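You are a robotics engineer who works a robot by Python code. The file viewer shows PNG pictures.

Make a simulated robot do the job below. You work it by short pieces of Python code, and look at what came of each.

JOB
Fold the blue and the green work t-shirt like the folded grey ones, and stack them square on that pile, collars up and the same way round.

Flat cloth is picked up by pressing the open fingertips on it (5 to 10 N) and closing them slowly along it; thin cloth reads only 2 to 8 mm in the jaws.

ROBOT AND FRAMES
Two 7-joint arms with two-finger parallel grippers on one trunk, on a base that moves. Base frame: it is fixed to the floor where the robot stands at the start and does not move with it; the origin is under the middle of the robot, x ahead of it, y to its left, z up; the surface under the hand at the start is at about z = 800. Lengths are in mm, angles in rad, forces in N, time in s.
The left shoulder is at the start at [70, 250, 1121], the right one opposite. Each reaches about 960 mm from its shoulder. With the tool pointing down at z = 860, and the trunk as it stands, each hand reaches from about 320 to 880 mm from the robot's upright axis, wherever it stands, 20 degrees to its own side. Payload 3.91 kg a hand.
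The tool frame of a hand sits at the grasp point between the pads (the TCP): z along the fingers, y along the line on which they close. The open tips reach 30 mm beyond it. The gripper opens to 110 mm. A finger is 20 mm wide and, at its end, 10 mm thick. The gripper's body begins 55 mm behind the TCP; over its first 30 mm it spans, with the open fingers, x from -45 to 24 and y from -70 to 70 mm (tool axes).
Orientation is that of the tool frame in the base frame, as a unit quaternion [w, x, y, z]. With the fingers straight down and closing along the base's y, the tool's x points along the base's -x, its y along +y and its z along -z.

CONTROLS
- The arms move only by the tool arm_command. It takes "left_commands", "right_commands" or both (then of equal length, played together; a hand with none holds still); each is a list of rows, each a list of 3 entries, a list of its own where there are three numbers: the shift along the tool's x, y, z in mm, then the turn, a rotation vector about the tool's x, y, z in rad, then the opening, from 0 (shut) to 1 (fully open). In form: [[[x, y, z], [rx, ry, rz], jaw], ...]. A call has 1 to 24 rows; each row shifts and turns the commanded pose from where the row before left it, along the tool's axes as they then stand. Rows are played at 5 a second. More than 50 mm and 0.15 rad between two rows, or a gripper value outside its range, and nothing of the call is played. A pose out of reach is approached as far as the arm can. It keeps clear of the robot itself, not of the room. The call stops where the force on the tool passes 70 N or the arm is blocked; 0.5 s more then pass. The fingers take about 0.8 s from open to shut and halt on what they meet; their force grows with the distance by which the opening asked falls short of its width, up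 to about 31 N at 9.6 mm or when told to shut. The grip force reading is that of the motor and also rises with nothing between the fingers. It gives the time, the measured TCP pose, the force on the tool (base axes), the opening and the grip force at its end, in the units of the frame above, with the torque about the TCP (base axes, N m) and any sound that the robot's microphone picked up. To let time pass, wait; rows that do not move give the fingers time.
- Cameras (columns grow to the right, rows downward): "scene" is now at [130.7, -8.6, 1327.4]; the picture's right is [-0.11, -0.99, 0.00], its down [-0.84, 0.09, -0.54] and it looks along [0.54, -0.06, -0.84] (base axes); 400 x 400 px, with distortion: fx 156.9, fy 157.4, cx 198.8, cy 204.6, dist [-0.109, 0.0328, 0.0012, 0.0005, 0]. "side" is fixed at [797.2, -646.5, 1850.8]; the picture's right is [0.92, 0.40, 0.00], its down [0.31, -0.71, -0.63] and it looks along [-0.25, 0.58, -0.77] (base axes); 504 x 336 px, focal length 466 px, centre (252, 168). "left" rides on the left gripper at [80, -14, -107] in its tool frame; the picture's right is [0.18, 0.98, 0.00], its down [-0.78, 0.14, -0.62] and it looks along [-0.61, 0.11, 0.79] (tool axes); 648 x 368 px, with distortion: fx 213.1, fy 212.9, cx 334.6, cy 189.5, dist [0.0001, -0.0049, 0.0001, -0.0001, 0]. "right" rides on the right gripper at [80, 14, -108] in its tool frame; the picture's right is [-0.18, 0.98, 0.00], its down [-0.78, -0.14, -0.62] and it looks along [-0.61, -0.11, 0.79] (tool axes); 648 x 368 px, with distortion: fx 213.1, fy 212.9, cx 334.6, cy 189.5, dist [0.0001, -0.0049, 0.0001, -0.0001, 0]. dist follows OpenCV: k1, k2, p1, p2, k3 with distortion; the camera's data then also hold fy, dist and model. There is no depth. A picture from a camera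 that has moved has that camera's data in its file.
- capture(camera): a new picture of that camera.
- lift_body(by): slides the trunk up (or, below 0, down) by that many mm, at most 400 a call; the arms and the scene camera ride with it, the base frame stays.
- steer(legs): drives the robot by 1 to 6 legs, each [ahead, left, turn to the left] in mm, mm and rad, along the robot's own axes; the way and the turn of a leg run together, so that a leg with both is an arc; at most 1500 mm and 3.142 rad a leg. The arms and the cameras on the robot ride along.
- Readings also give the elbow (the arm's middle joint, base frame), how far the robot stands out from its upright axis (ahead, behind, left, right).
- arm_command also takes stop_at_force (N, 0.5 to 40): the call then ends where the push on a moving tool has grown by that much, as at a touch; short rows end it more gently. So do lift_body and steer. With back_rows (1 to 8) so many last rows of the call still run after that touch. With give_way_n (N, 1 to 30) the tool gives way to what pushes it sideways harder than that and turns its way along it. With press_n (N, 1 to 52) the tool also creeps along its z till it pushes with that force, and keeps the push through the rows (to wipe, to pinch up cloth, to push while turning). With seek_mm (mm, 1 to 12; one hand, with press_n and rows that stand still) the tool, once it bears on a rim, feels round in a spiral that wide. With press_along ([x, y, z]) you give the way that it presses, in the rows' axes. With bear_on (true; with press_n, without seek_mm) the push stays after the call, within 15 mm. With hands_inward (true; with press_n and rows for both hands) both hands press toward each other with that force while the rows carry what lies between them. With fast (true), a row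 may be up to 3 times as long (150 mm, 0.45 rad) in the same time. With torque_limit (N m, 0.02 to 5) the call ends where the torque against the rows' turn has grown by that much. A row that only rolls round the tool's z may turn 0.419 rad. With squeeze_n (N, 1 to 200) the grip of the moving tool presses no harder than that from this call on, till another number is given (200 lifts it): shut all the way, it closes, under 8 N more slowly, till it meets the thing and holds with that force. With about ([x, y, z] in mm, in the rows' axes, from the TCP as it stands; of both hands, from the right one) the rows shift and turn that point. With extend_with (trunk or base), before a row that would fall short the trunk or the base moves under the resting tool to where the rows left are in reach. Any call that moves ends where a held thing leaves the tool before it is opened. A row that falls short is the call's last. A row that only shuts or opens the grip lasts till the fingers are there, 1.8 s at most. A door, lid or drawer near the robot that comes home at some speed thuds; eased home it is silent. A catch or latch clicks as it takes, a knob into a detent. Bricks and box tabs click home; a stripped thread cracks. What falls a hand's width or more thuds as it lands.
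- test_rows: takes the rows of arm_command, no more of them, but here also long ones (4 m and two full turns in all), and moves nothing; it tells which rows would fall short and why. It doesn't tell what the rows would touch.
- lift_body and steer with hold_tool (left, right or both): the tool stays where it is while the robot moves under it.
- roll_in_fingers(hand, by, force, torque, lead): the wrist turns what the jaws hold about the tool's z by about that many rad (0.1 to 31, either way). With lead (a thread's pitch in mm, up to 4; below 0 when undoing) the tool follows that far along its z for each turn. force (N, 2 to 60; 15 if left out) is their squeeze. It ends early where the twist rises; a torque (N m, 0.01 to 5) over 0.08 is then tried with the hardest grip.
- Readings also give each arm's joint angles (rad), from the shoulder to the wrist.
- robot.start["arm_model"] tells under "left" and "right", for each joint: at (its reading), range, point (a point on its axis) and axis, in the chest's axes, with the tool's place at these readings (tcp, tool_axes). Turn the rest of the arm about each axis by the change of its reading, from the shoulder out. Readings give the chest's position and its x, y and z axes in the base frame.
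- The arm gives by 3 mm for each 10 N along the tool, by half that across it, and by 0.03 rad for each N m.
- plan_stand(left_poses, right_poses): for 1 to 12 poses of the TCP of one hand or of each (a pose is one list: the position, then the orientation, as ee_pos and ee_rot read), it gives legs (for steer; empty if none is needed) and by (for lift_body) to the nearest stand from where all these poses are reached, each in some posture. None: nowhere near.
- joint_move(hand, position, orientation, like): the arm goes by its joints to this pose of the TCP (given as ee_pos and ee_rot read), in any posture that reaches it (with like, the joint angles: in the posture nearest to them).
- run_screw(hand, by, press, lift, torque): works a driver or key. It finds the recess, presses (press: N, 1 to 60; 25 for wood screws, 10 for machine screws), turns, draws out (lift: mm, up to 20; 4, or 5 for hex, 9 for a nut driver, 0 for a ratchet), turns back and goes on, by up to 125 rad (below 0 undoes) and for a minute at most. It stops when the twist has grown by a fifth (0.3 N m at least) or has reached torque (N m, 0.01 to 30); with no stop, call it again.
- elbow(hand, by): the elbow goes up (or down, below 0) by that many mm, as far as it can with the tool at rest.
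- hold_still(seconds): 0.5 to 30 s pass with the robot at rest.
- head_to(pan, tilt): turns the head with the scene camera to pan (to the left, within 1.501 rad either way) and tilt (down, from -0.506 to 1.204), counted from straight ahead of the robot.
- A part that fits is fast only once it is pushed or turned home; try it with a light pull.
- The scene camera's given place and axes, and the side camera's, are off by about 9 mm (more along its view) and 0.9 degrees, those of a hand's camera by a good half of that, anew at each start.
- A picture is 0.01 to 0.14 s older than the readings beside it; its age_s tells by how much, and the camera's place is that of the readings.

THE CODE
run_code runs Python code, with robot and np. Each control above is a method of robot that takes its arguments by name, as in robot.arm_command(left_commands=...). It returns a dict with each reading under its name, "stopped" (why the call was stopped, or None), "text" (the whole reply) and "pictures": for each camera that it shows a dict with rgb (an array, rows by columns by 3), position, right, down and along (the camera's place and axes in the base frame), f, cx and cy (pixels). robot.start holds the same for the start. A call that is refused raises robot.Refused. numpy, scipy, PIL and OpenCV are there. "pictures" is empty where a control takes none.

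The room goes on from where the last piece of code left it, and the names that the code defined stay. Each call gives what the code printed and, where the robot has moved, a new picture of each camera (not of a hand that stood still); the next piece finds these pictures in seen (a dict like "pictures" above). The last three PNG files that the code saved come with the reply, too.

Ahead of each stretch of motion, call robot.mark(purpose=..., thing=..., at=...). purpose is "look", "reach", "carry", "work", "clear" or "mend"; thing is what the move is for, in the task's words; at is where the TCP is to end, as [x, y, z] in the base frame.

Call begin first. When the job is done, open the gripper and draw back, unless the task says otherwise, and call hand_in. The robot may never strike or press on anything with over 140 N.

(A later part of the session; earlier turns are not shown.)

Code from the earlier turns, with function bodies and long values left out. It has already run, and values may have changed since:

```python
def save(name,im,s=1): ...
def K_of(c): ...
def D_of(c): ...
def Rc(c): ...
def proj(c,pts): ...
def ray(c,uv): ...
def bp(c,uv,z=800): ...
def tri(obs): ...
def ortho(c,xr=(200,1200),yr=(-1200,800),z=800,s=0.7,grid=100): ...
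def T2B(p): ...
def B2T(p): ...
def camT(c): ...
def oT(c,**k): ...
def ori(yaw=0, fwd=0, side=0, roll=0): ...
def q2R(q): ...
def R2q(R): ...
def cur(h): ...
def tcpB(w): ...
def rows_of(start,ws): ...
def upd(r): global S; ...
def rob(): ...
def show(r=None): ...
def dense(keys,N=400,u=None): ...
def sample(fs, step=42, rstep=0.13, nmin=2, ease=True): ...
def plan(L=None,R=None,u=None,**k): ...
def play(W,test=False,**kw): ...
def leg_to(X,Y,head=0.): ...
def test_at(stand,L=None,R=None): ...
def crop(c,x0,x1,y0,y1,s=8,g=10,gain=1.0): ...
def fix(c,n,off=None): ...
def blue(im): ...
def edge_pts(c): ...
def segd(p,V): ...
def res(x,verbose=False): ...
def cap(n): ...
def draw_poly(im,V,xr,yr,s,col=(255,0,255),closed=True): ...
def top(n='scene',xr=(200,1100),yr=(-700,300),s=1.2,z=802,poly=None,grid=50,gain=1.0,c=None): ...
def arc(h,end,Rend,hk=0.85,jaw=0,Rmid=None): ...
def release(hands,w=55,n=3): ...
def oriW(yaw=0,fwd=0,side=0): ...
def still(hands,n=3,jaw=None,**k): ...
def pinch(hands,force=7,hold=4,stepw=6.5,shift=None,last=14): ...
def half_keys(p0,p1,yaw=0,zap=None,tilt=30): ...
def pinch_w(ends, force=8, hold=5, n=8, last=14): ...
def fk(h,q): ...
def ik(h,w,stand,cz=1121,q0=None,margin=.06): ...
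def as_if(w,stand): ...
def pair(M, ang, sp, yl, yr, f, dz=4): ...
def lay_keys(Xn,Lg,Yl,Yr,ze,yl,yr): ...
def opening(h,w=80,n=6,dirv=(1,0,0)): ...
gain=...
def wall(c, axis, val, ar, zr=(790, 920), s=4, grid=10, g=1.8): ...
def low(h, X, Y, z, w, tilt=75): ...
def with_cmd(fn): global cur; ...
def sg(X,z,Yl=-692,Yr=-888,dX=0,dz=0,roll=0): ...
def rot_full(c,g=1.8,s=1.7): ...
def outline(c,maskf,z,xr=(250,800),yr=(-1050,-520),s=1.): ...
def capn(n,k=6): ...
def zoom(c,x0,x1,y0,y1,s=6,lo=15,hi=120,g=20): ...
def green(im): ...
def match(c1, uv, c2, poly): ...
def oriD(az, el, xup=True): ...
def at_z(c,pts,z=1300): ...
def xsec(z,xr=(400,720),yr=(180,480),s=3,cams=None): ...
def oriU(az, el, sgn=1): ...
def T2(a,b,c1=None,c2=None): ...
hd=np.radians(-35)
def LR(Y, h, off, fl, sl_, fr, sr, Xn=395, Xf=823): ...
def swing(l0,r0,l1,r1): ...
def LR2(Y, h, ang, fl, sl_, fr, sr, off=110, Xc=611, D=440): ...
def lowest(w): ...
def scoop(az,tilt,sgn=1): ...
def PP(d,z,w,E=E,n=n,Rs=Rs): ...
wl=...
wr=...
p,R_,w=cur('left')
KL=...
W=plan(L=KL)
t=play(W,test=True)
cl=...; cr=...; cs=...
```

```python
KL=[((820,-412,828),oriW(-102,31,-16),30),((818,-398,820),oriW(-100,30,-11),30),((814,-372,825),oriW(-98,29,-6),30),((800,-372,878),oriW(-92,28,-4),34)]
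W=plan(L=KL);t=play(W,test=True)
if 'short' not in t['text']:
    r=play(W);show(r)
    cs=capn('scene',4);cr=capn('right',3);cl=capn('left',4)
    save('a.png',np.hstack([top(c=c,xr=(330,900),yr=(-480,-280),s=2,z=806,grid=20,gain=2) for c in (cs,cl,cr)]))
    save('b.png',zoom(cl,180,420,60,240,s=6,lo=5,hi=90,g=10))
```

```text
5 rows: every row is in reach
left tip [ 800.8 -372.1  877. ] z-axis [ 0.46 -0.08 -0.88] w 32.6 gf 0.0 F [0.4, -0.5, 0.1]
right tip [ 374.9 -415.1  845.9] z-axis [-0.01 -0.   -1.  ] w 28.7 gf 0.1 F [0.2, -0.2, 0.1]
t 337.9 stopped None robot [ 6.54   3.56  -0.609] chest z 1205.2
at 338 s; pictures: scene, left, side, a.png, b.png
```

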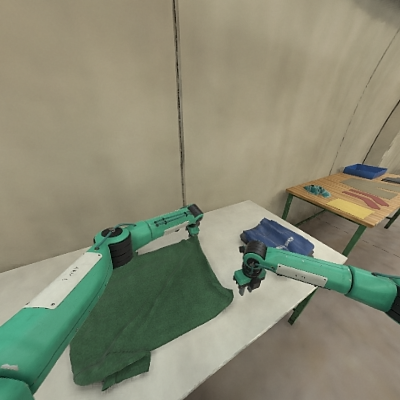

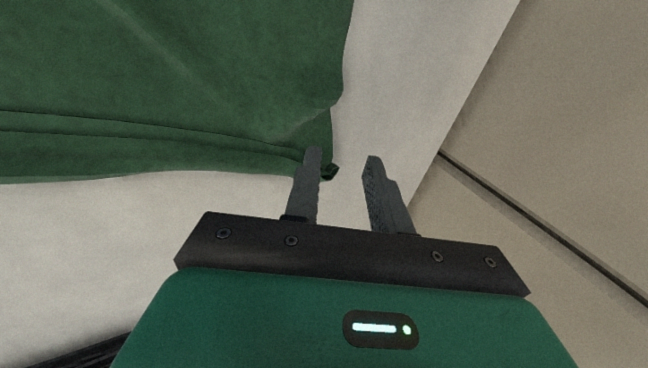

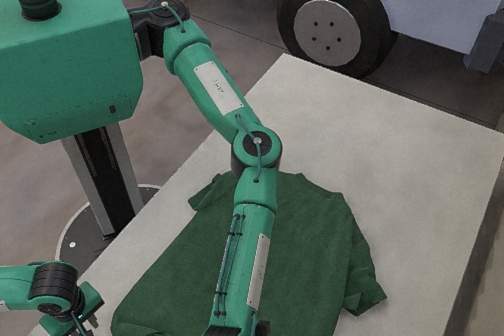

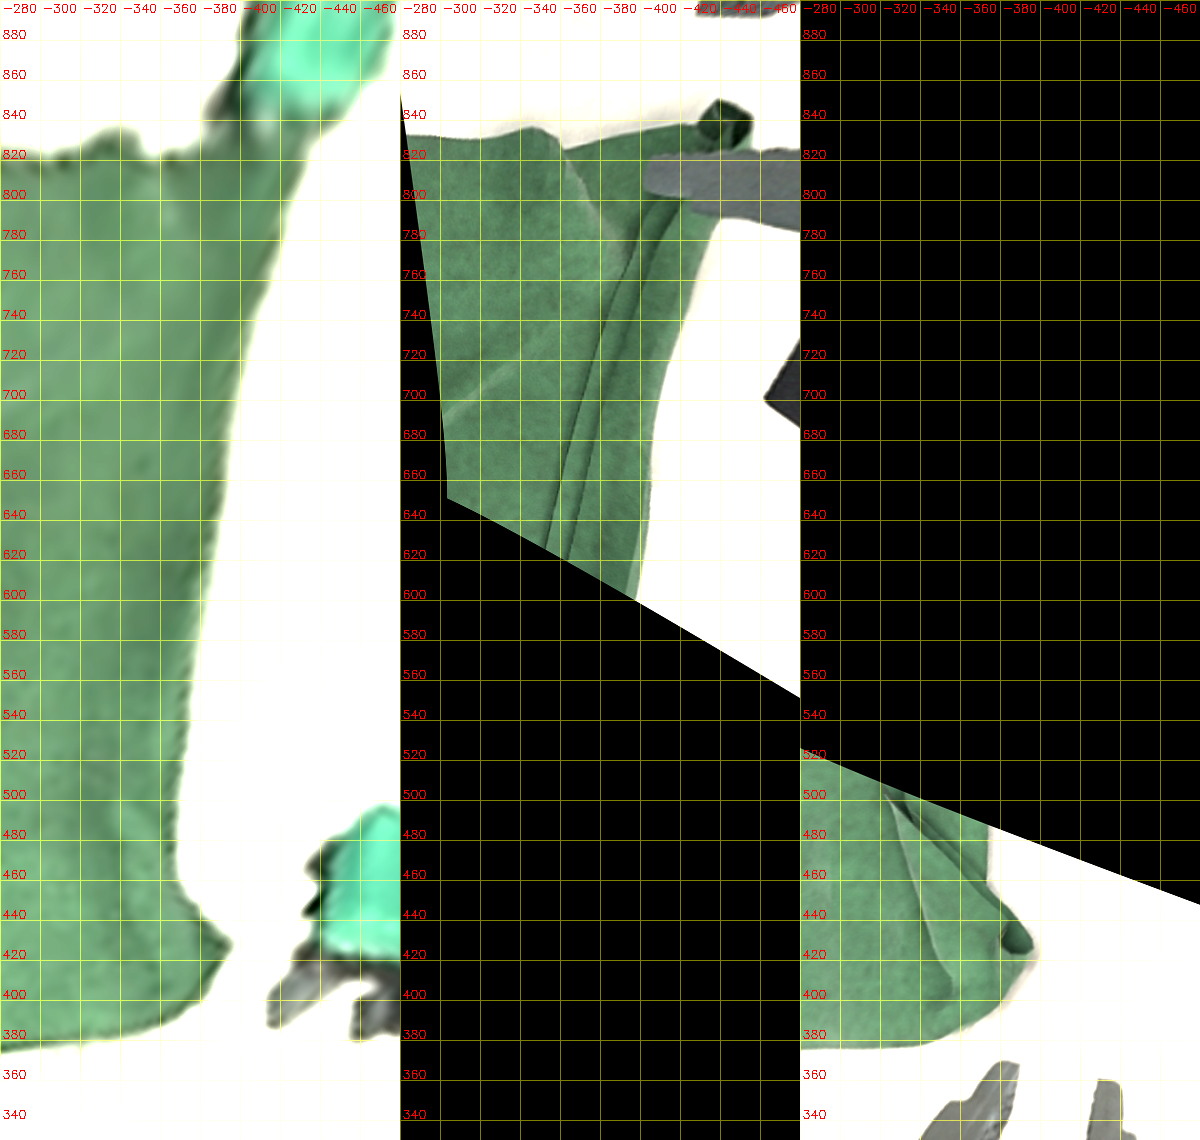

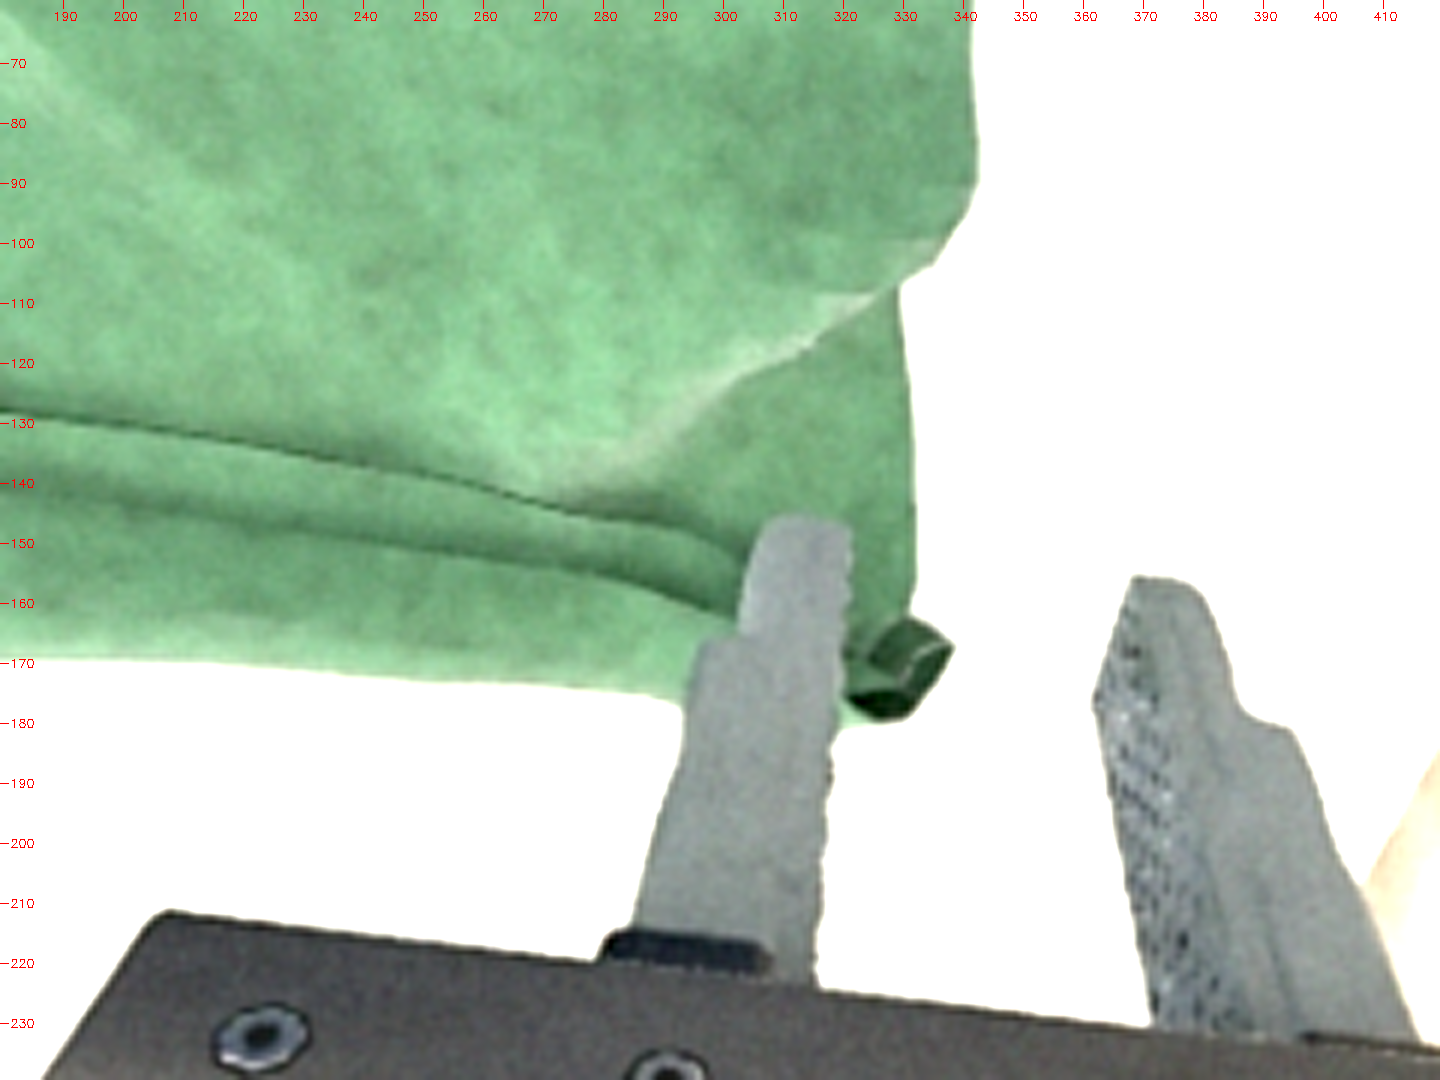

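```python
robot.mark(purpose='mend',thing='green t-shirt, rolled hem',at=tcpB(((838,-438,806),oriW(0,12,0),40)))
r=upd(robot.steer(legs=[leg_to(85,-165,hd)],hold_tool='both'));show(r)
r=upd(robot.head_to(pan=0.35,tilt=0.95))
# hands over the two corners, jaws across the corner tips
KL=[((815,-410,880),oriW(-60,20,-2),40),((832,-432,862),oriW(-20,14,0),44)]
KR=[((392,-408,862),oriW(-145,0,0),38),((416,-392,860),oriW(-100,0,0),44)]
W=plan(L=KL,R=KR);t=play(W,test=True)
if 'short' not in t['text']:
    r=play(W);show(r)
    cs=capn('scene',4);cr=capn('right',4);cl=capn('left',4)
    save('a.png',np.hstack([top(c=cl,xr=(760,880),yr=(-490,-370),s=6,z=808,grid=10,gain=2.2),top(c=cr,xr=(360,480),yr=(-430,-310),s=6,z=808,grid=10,gain=2.2)]))
    save('b.png',np.hstack([zoom(cl,250,430,50,220,s=5,lo=5,hi=100,g=10),zoom(cr,250,430,50,220,s=5,lo=5,hi=100,g=10)]))
    save('c.png',top(c=cs,xr=(280,980),yr=(-520,320),s=1.4,z=806,gain=1.7))
```

```text
left tip [ 799.8 -370.5  877.9] z-axis [ 0.46 -0.08 -0.88] w 32.6 gf 0.1 F [0.4, -0.7, 0.0]
right tip [ 374.2 -413.   846.5] z-axis [-0.01 -0.   -1.  ] w 28.7 gf 0.0 F [0.1, -0.1, 0.1]
t 342.4 stopped None robot [  79.071 -161.111   -0.61 ] chest z 1204.5
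14 rows: every row is in reach
left tip [ 832.3 -432.1  861.5] z-axis [ 0.24 -0.   -0.97] w 44.7 gf 0.1 F [0.1, -0.4, 0.2]
right tip [ 415.6 -392.7  859.4] z-axis [ 0.  0. -1.] w 44.5 gf 0.0 F [0.4, -0.3, 0.1]
t 347.7 stopped None robot [  79.06  -161.012   -0.61 ] chest z 1204.6
at 348 s; pictures: scene, right, left, side, a.png, b.png, c.png
```

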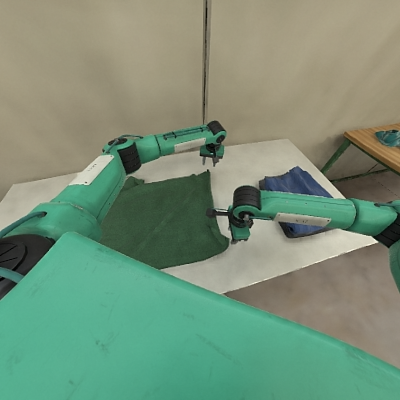

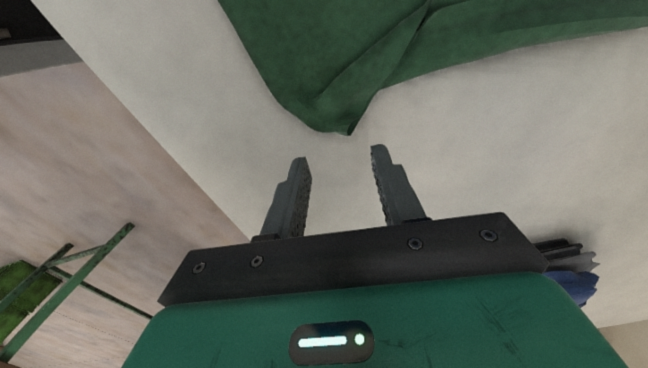

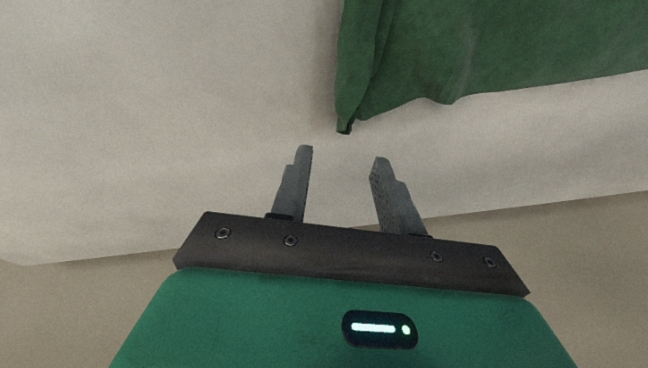

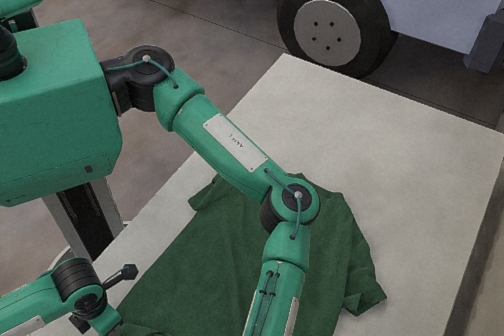

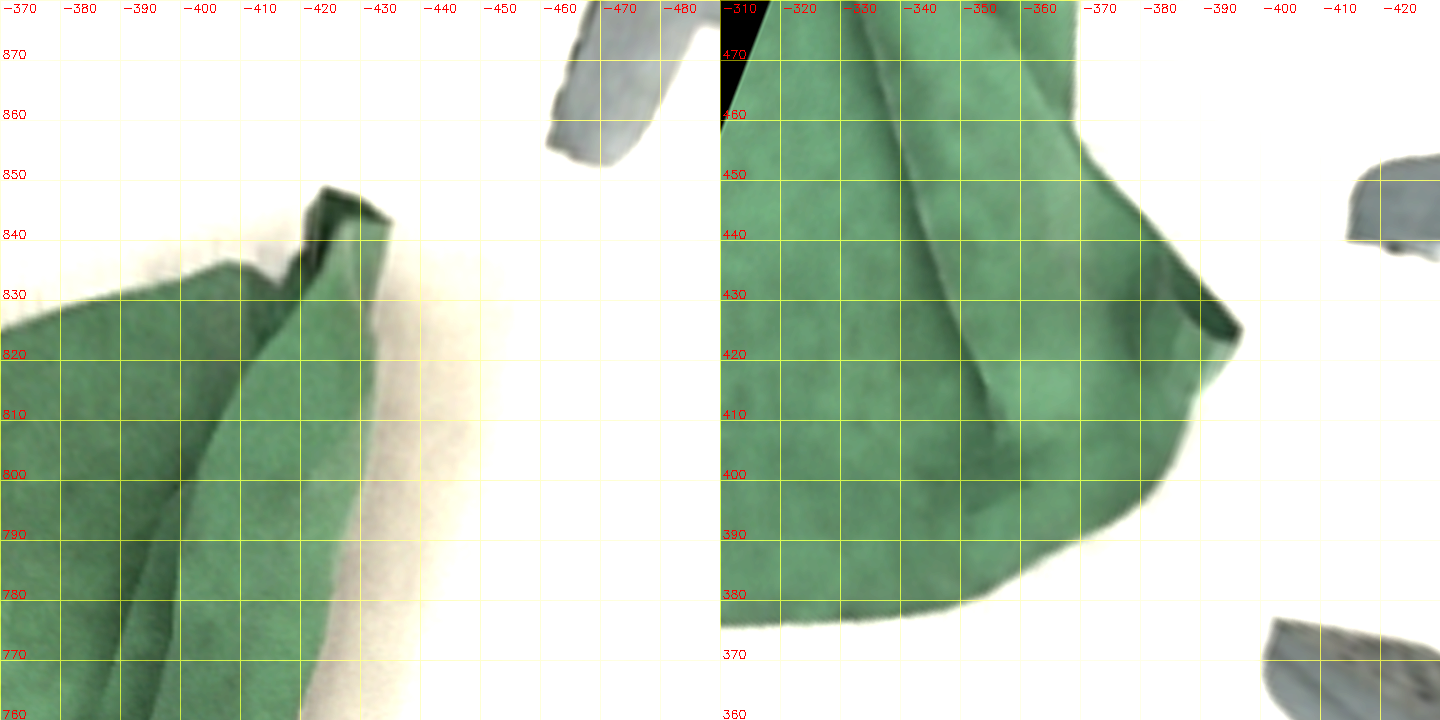

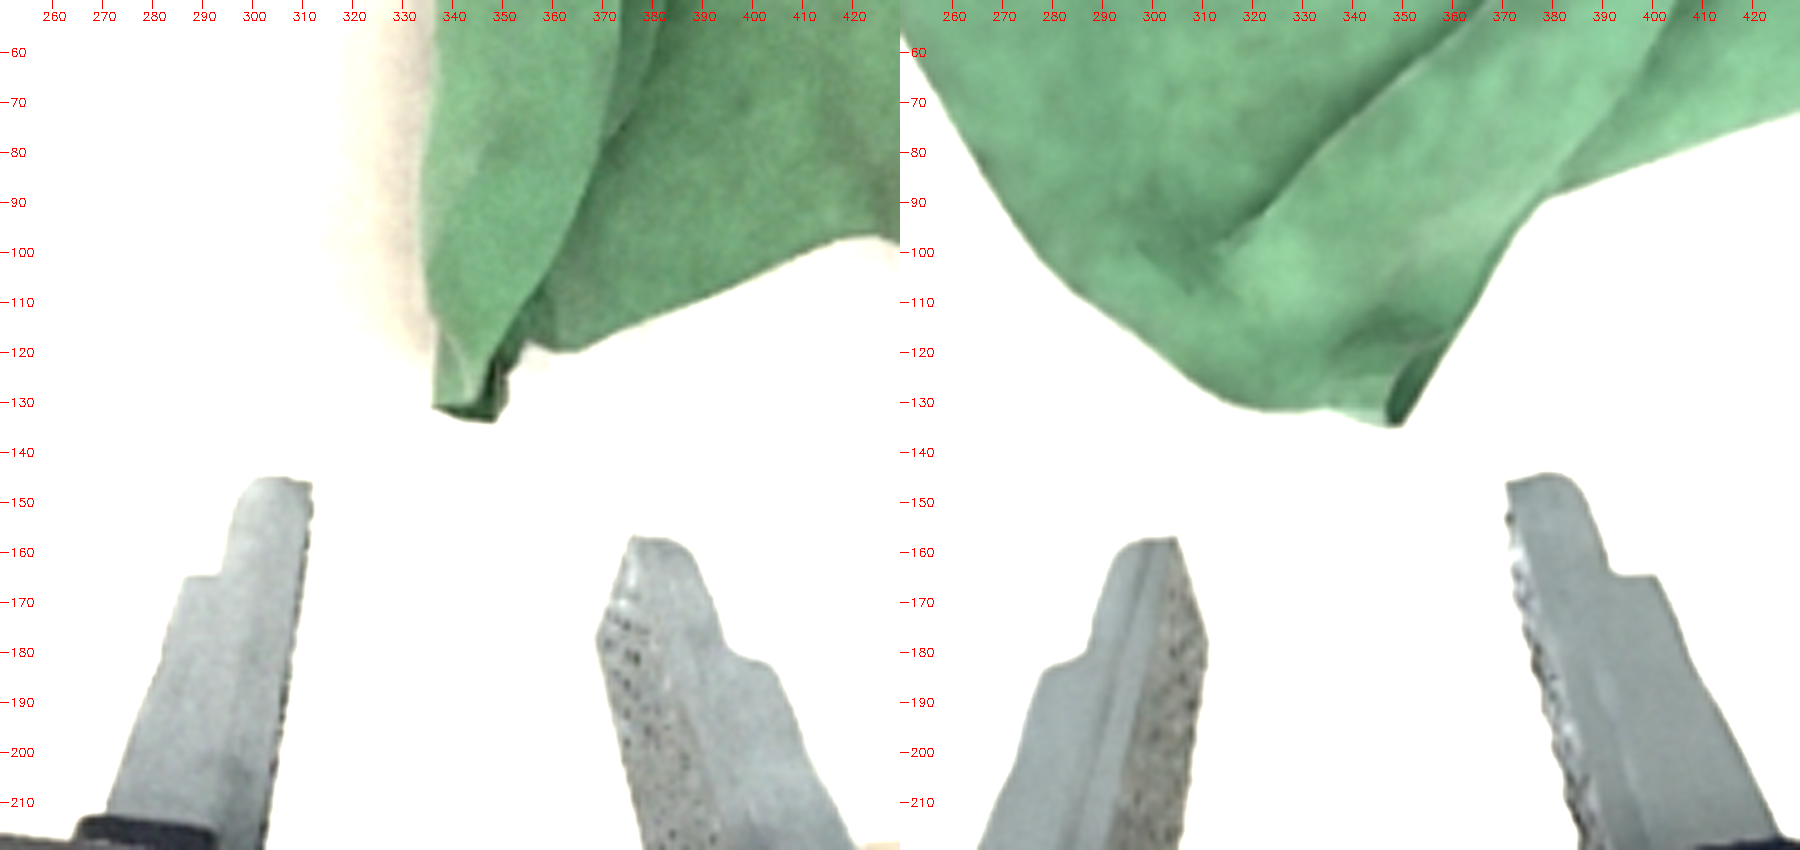

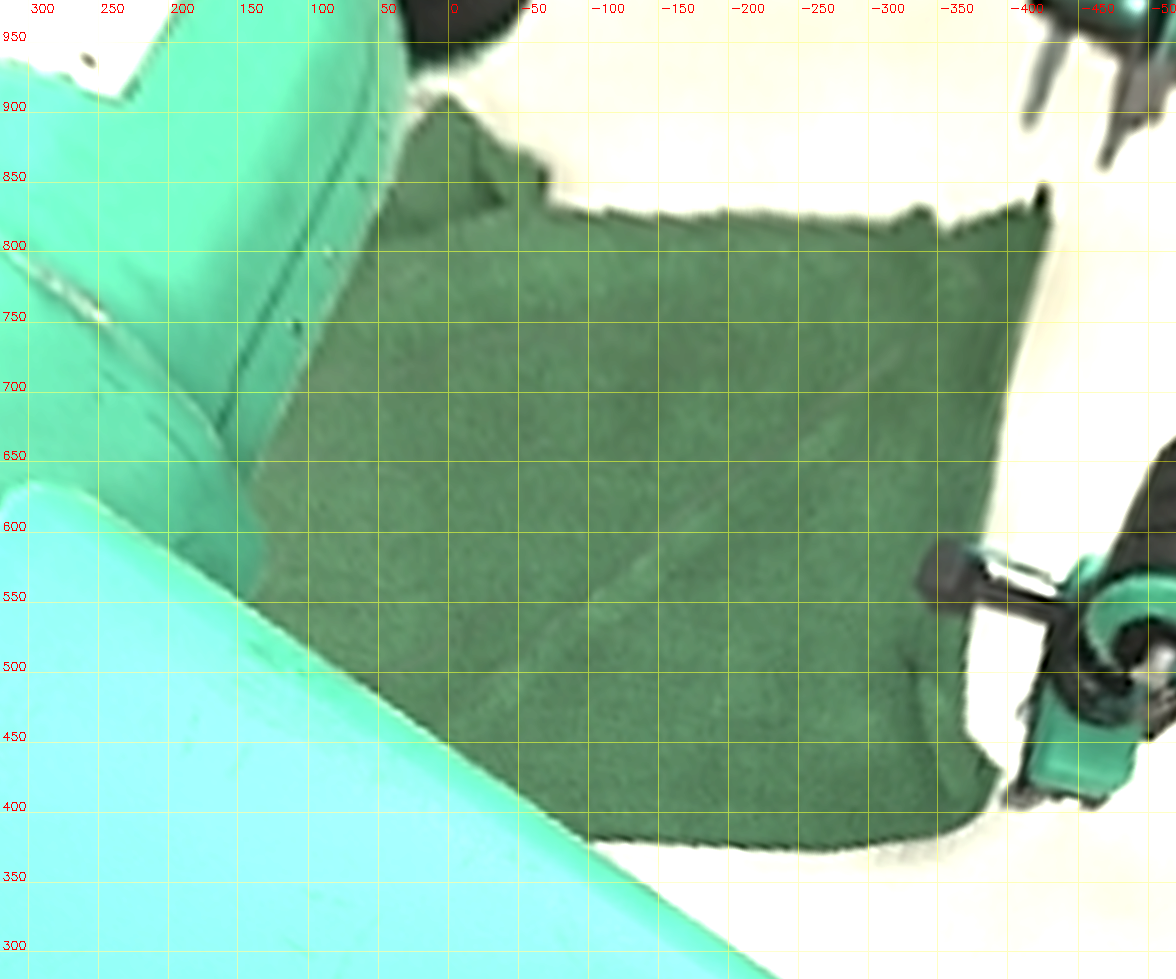

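```python
nrm=np.array([-.62,.78,0]);cB=np.array([433,-388,0.])+16*nrm
KL=[((832,-427,835),oriW(-12,14,0),34),((831,-425,812),oriW(-10,14,0),30)]
KR=[(cB+[0,0,832],oriW(-132,0,0),32),(cB+[0,0,808],oriW(-142,0,0),28)]
W=plan(L=KL,R=KR);t=play(W,test=True)
if 'short' not in t['text']:
    r=play(W);show(r)
    cr=capn('right',2);cl=capn('left',2)
    save('b.png',np.hstack([zoom(cl,250,430,50,220,s=5,lo=5,hi=100,g=10),zoom(cr,250,430,50,220,s=5,lo=5,hi=100,g=10)]))
```

```text
7 rows: every row is in reach
left tip [ 830.1 -426.2  813. ] z-axis [ 0.24  0.   -0.97] w 29.8 gf 0.1 F [0.1, -0.5, 0.1]
right tip [ 423.4 -375.7  808.5] z-axis [-0.   -0.01 -1.  ] w 27.7 gf 0.1 F [0.4, -0.2, 0.2]
t 350.3 stopped None robot [  79.06  -161.012   -0.61 ] chest z 1204.5
at 350 s; pictures: scene, right, left, side, b.png
```

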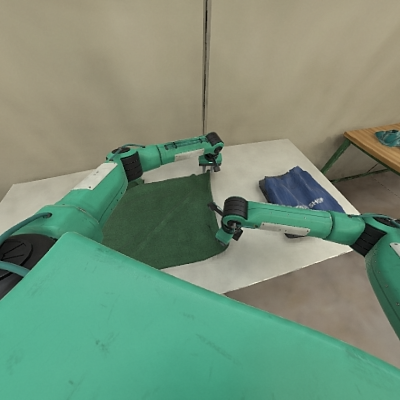

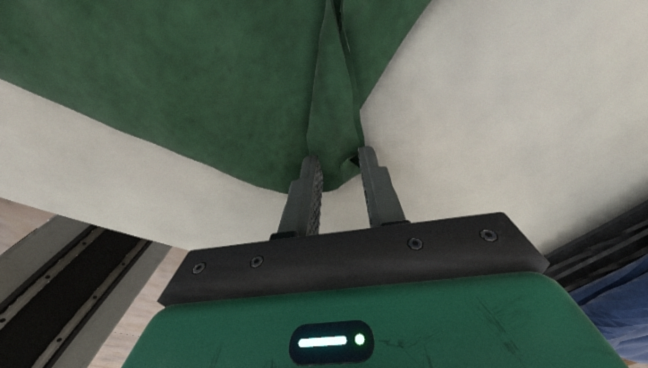

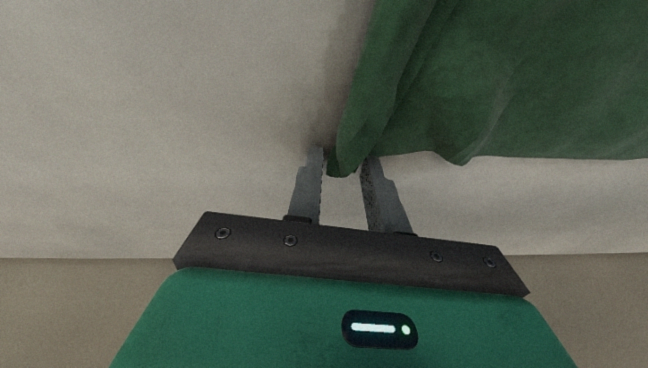

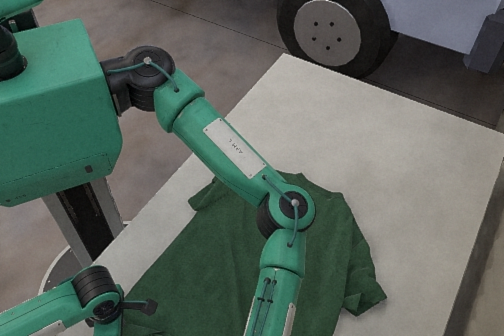

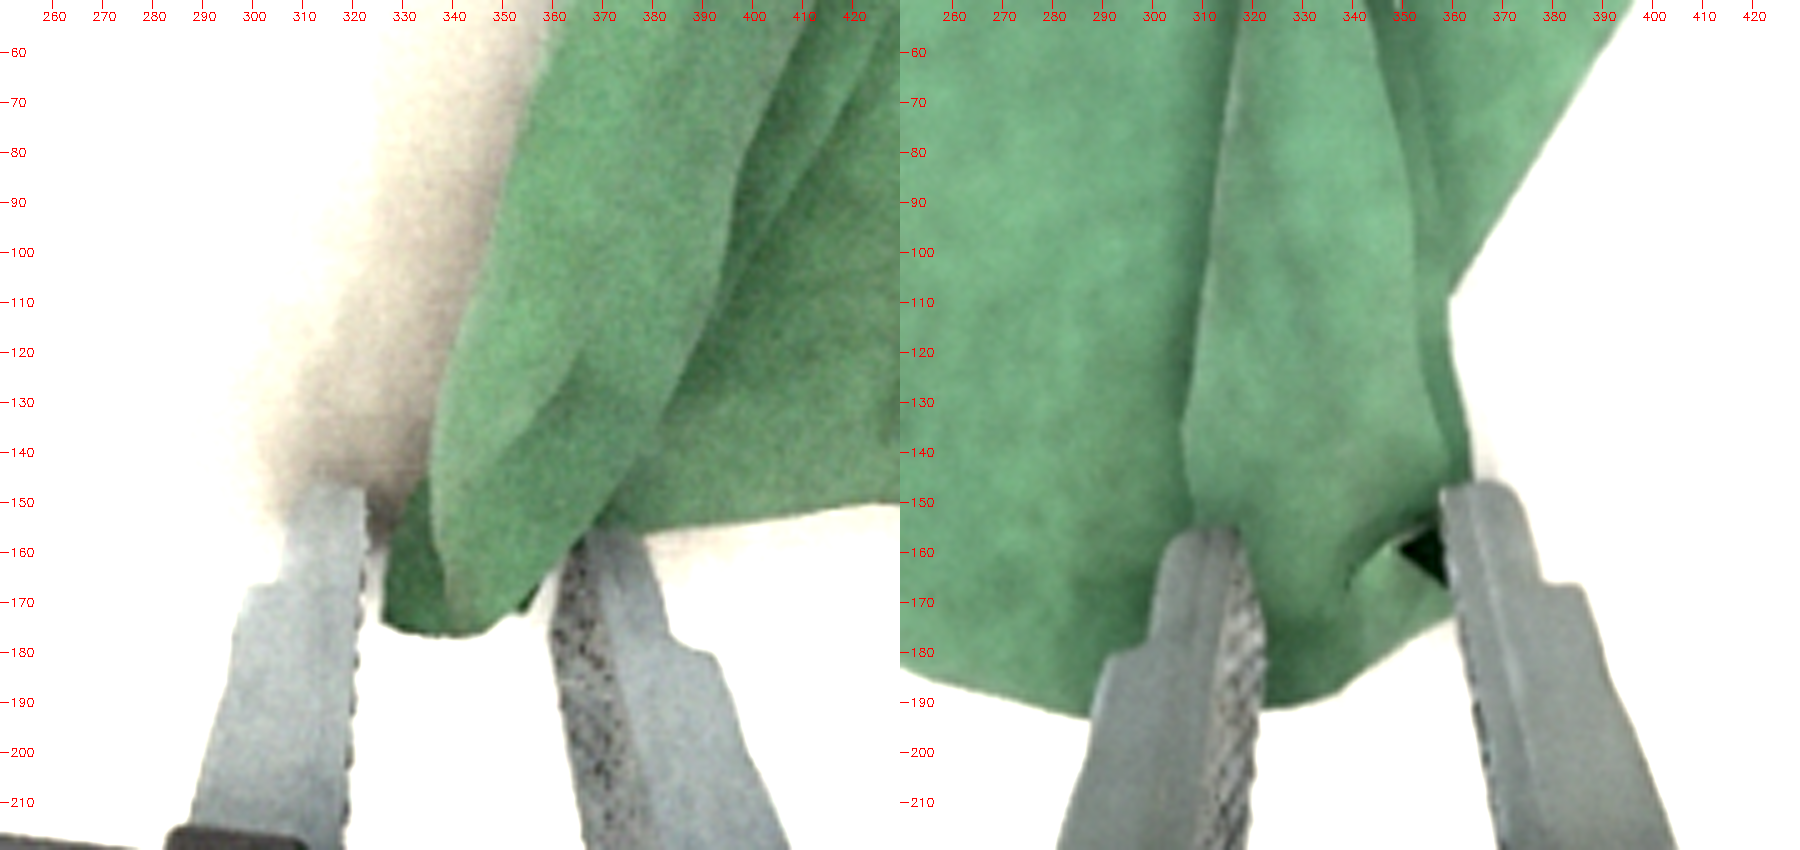

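```python
p,Rl,_=cur('left')
r=play({'left':[(p+[0,0,-1.5],Rl,20),(p+[0,0,-2.5],Rl,10)]+[(p+[0,0,-2.5],Rl,0)]*3})
r=pinch(['right'],force=6,hold=3,shift={'right':7*nrm});show(r)
cr=capn('right',2);cl=capn('left',2)
save('b.png',np.hstack([zoom(cl,250,430,50,220,s=5,lo=5,hi=100,g=10),zoom(cr,250,430,50,220,s=5,lo=5,hi=100,g=10)]))
```

```text
left tip [ 831.  -426.7  810.4] z-axis [ 0.24  0.   -0.97] w 2.9 gf 13.2 F [0.5, -0.3, 1.2]
right tip [ 419.5 -370.5  802.4] z-axis [ 0. -0. -1.] w 2.6 gf 30.8 F [0.9, -1.2, 5.4]
t 358.2 stopped None robot [  79.06  -161.012   -0.61 ] chest z 1204.5
at 358 s; pictures: scene, right, left, side, b.png
```

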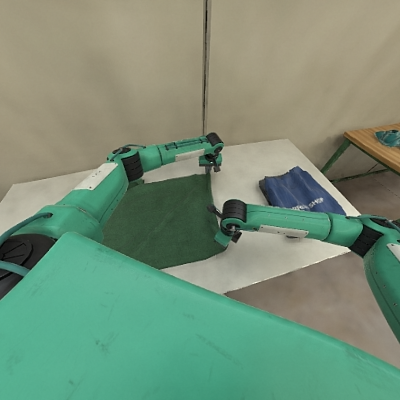

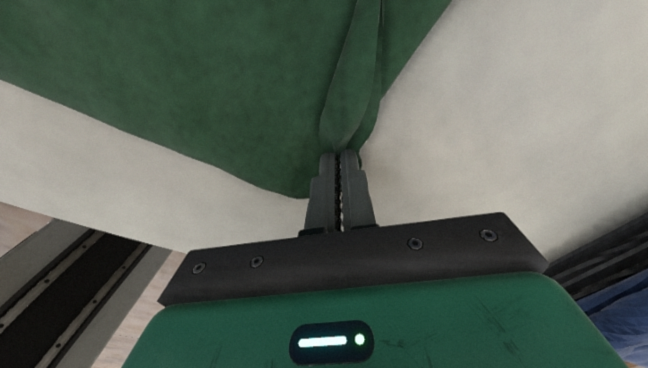

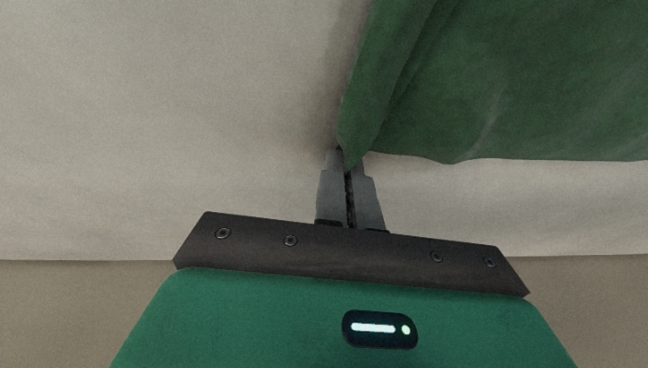

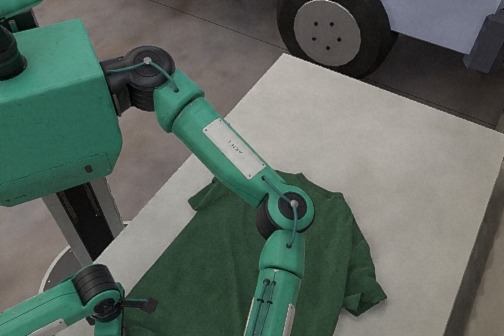

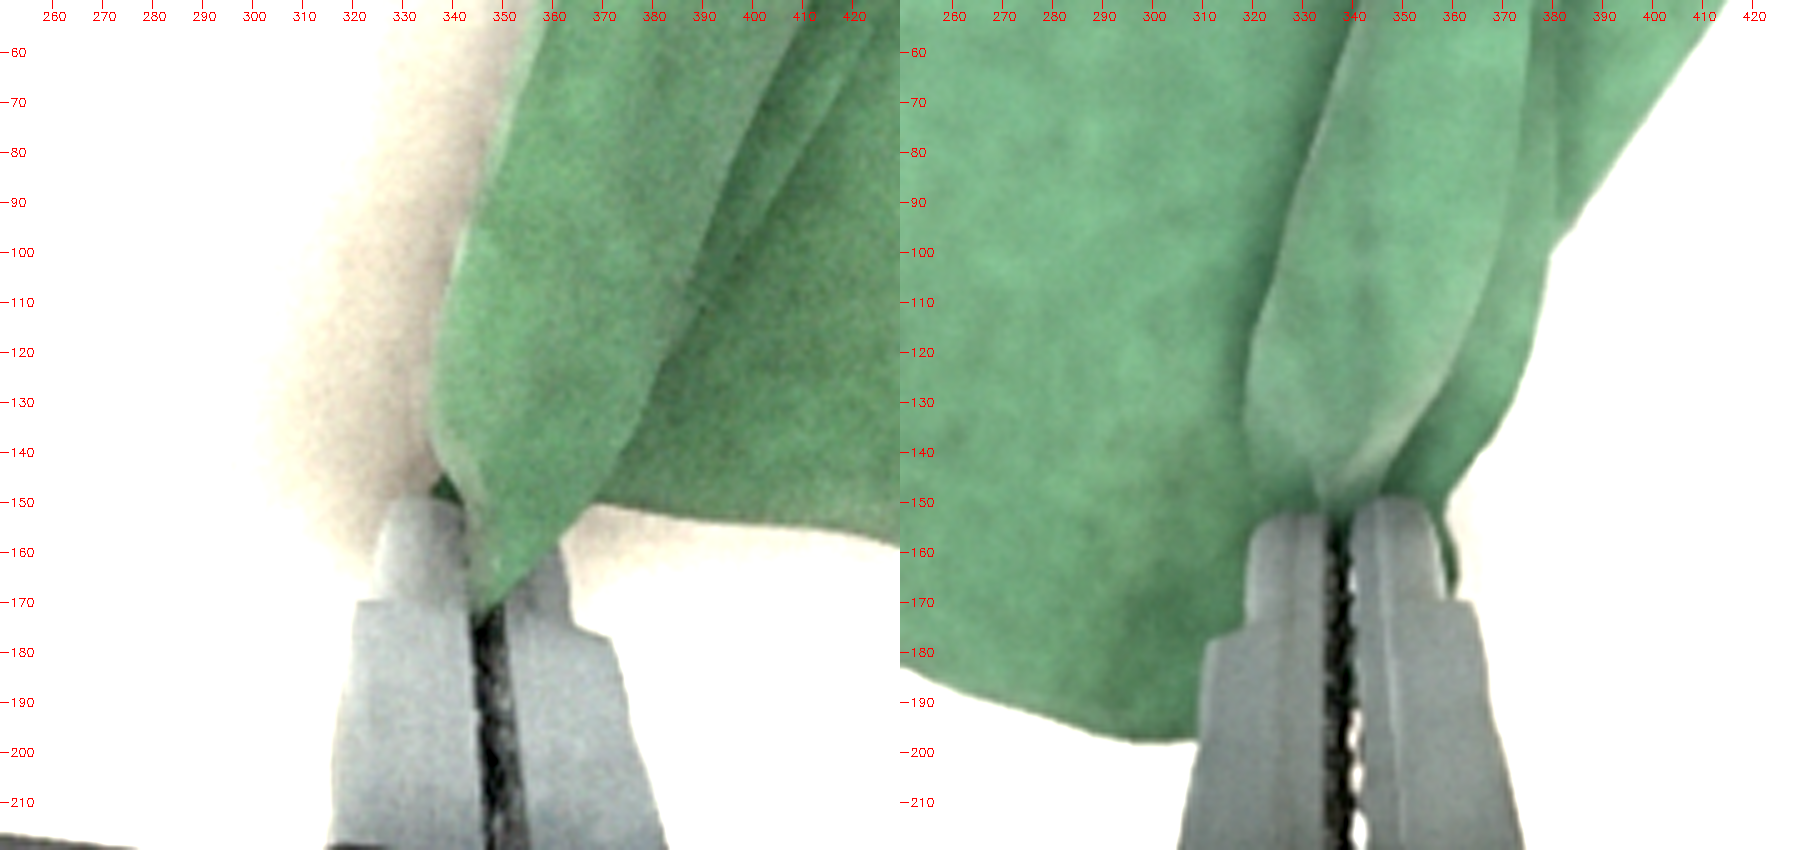

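```python
KL=[((826,-432,845),oriW(-8,17,8),0),((819,-442,878),oriW(-5,20,18),0)]
KR=[((404,-380,842),oriW(-158,4,7),0),((384,-398,875),oriW(-175,8,18),0)]
W=plan(L=KL,R=KR);t=play(W,test=True)
print([round(float(np.linalg.norm(a[0]-b[0]))) for a,b in zip(W['left'],W['right'])])
if 'short' not in t['text']:
    r=play(W);show(r)
    cr=capn('right',2);cl=capn('left',2);cs=capn('scene',3)
    save('a.png',zoom(cs,150,260,140,270,s=8,lo=10,hi=120))
    save('b.png',np.hstack([zoom(cl,220,520,0,220,s=3,lo=5,hi=100),zoom(cr,160,460,0,220,s=3,lo=5,hi=100)]))
```

```text
7 rows: every row is in reach
[417, 420, 424, 428, 431, 435, 437]
left tip [ 818.1 -441.4  878.5] z-axis [ 0.33  0.31 -0.89] w 2.9 gf 12.5 F [0.0, 0.2, -0.6]
right tip [ 383.3 -398.2  872.3] z-axis [ 0.13  0.31 -0.94] w 2.4 gf 30.9 F [0.2, -0.3, 0.2]
t 360.1 stopped None robot [  79.06  -161.012   -0.61 ] chest z 1204.3
at 361 s; pictures: scene, right, left, side, a.png, b.png
```

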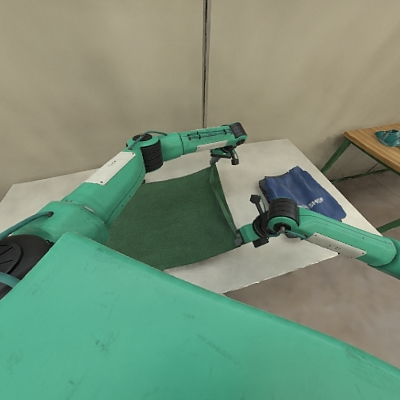

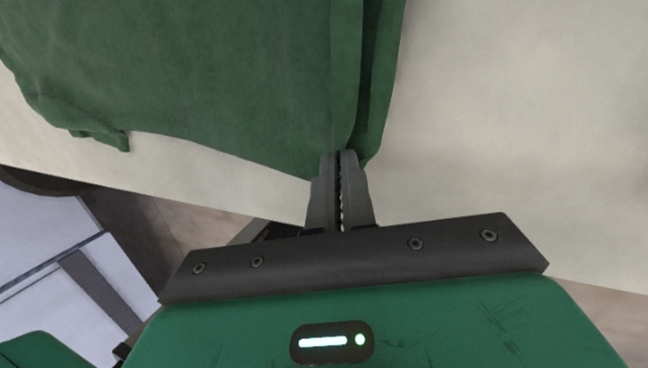

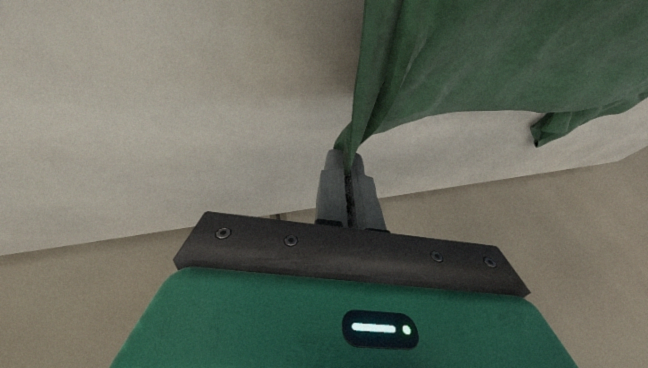

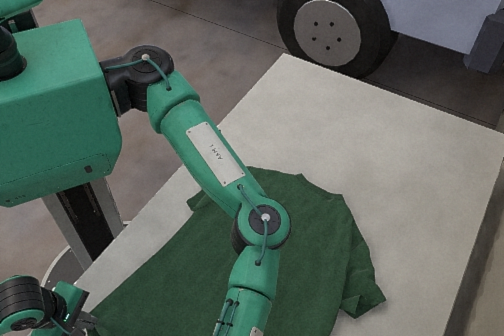

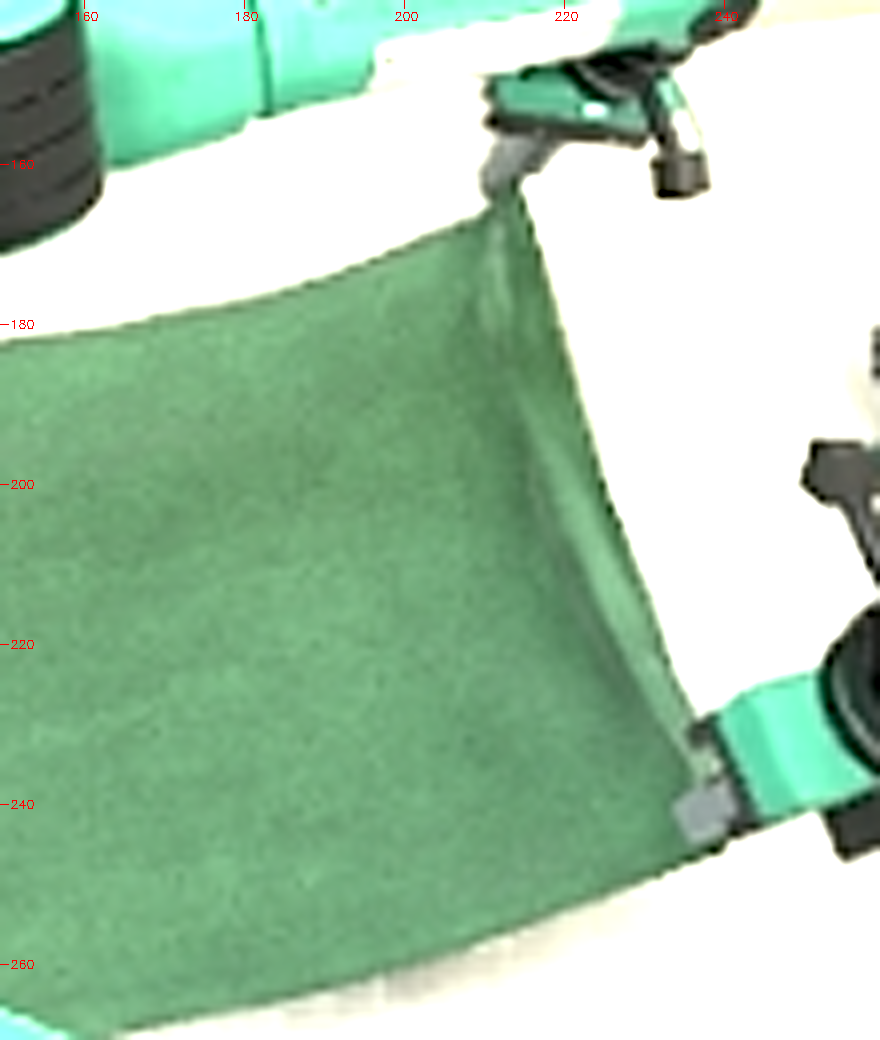

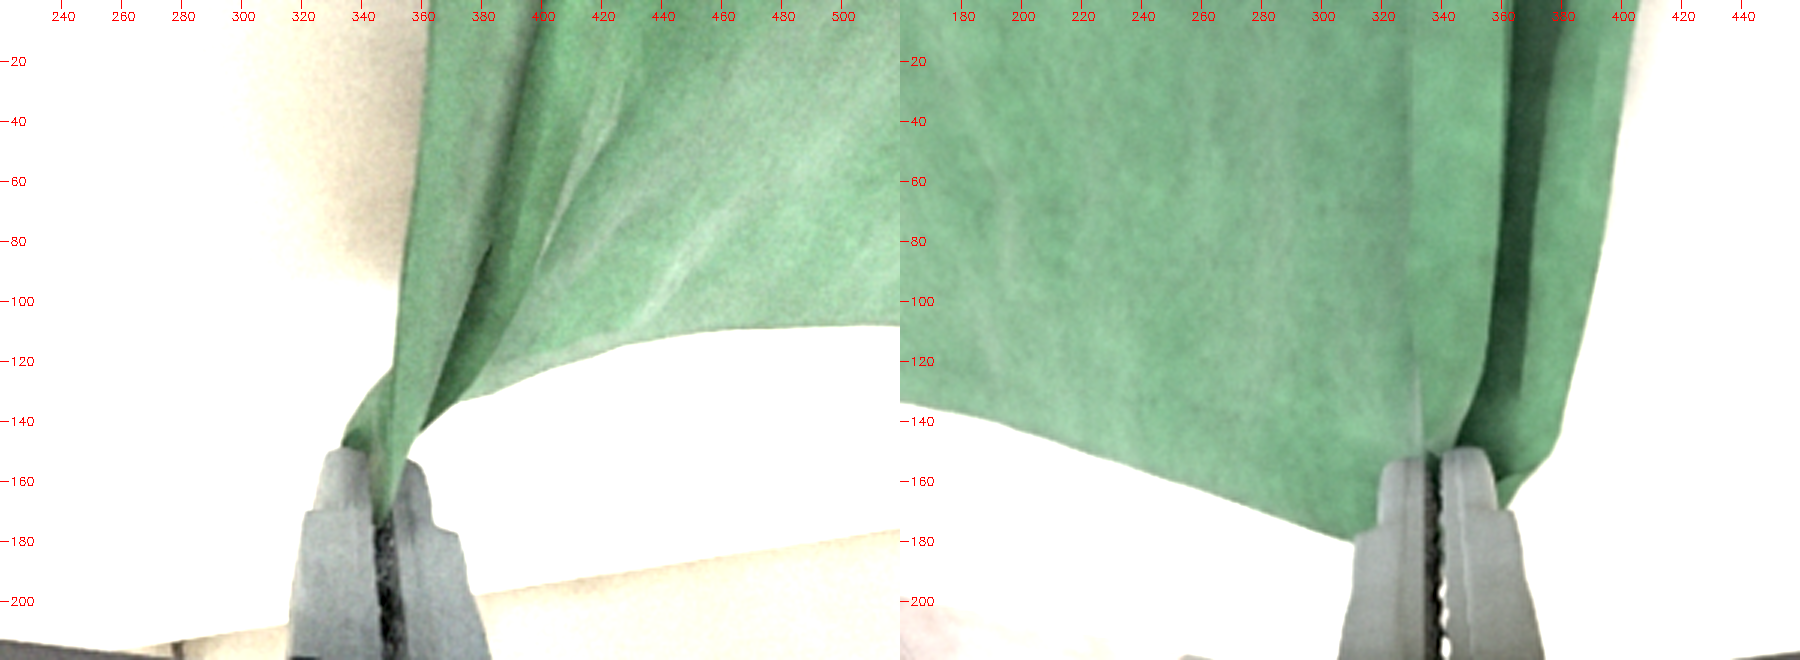

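```python
KL=[((822,-457,864),oriW(-5,23,20),0),((822,-478,820),oriW(-5,26,18),0)]
KR=[((374,-412,858),oriW(-178,8,22),0),((374,-434,814),oriW(-180,8,24),0)]
W=plan(L=KL,R=KR);t=play(W,test=True)
print([round(float(np.linalg.norm(a[0]-b[0]))) for a,b in zip(W['left'],W['right'])])
if 'short' in t['text']:
    KL=[((822,-457,864),oriW(-5,25,14),0),((822,-478,820),oriW(-5,30,8),0)]
    W=plan(L=KL,R=KR);t=play(W,test=True)
if 'short' not in t['text']:
    r=play(W);show(r)
    cr=capn('right',2);cl=capn('left',2);cs=capn('scene',3)
    save('a.png',top(c=cs,xr=(280,980),yr=(-560,120),s=1.4,z=806,gain=1.7))
    save('b.png',np.hstack([zoom(cl,220,520,0,220,s=3,lo=5,hi=100),zoom(cr,160,460,0,220,s=3,lo=5,hi=100)]))
```

```text
3 rows: every row is in reach
[449, 450, 450]
left tip [ 822.3 -478.6  819.6] z-axis [ 0.41  0.31 -0.86] w 2.9 gf 13.1 F [0.3, 0.1, -0.3]
right tip [ 374.8 -433.8  814.4] z-axis [ 0.13  0.4  -0.91] w 2.4 gf 30.9 F [0.3, 0.1, 0.1]
t 363.2 stopped None robot [  79.06  -161.012   -0.61 ] chest z 1204.3
at 363 s; pictures: scene, right, left, side, a.png, b.png
```

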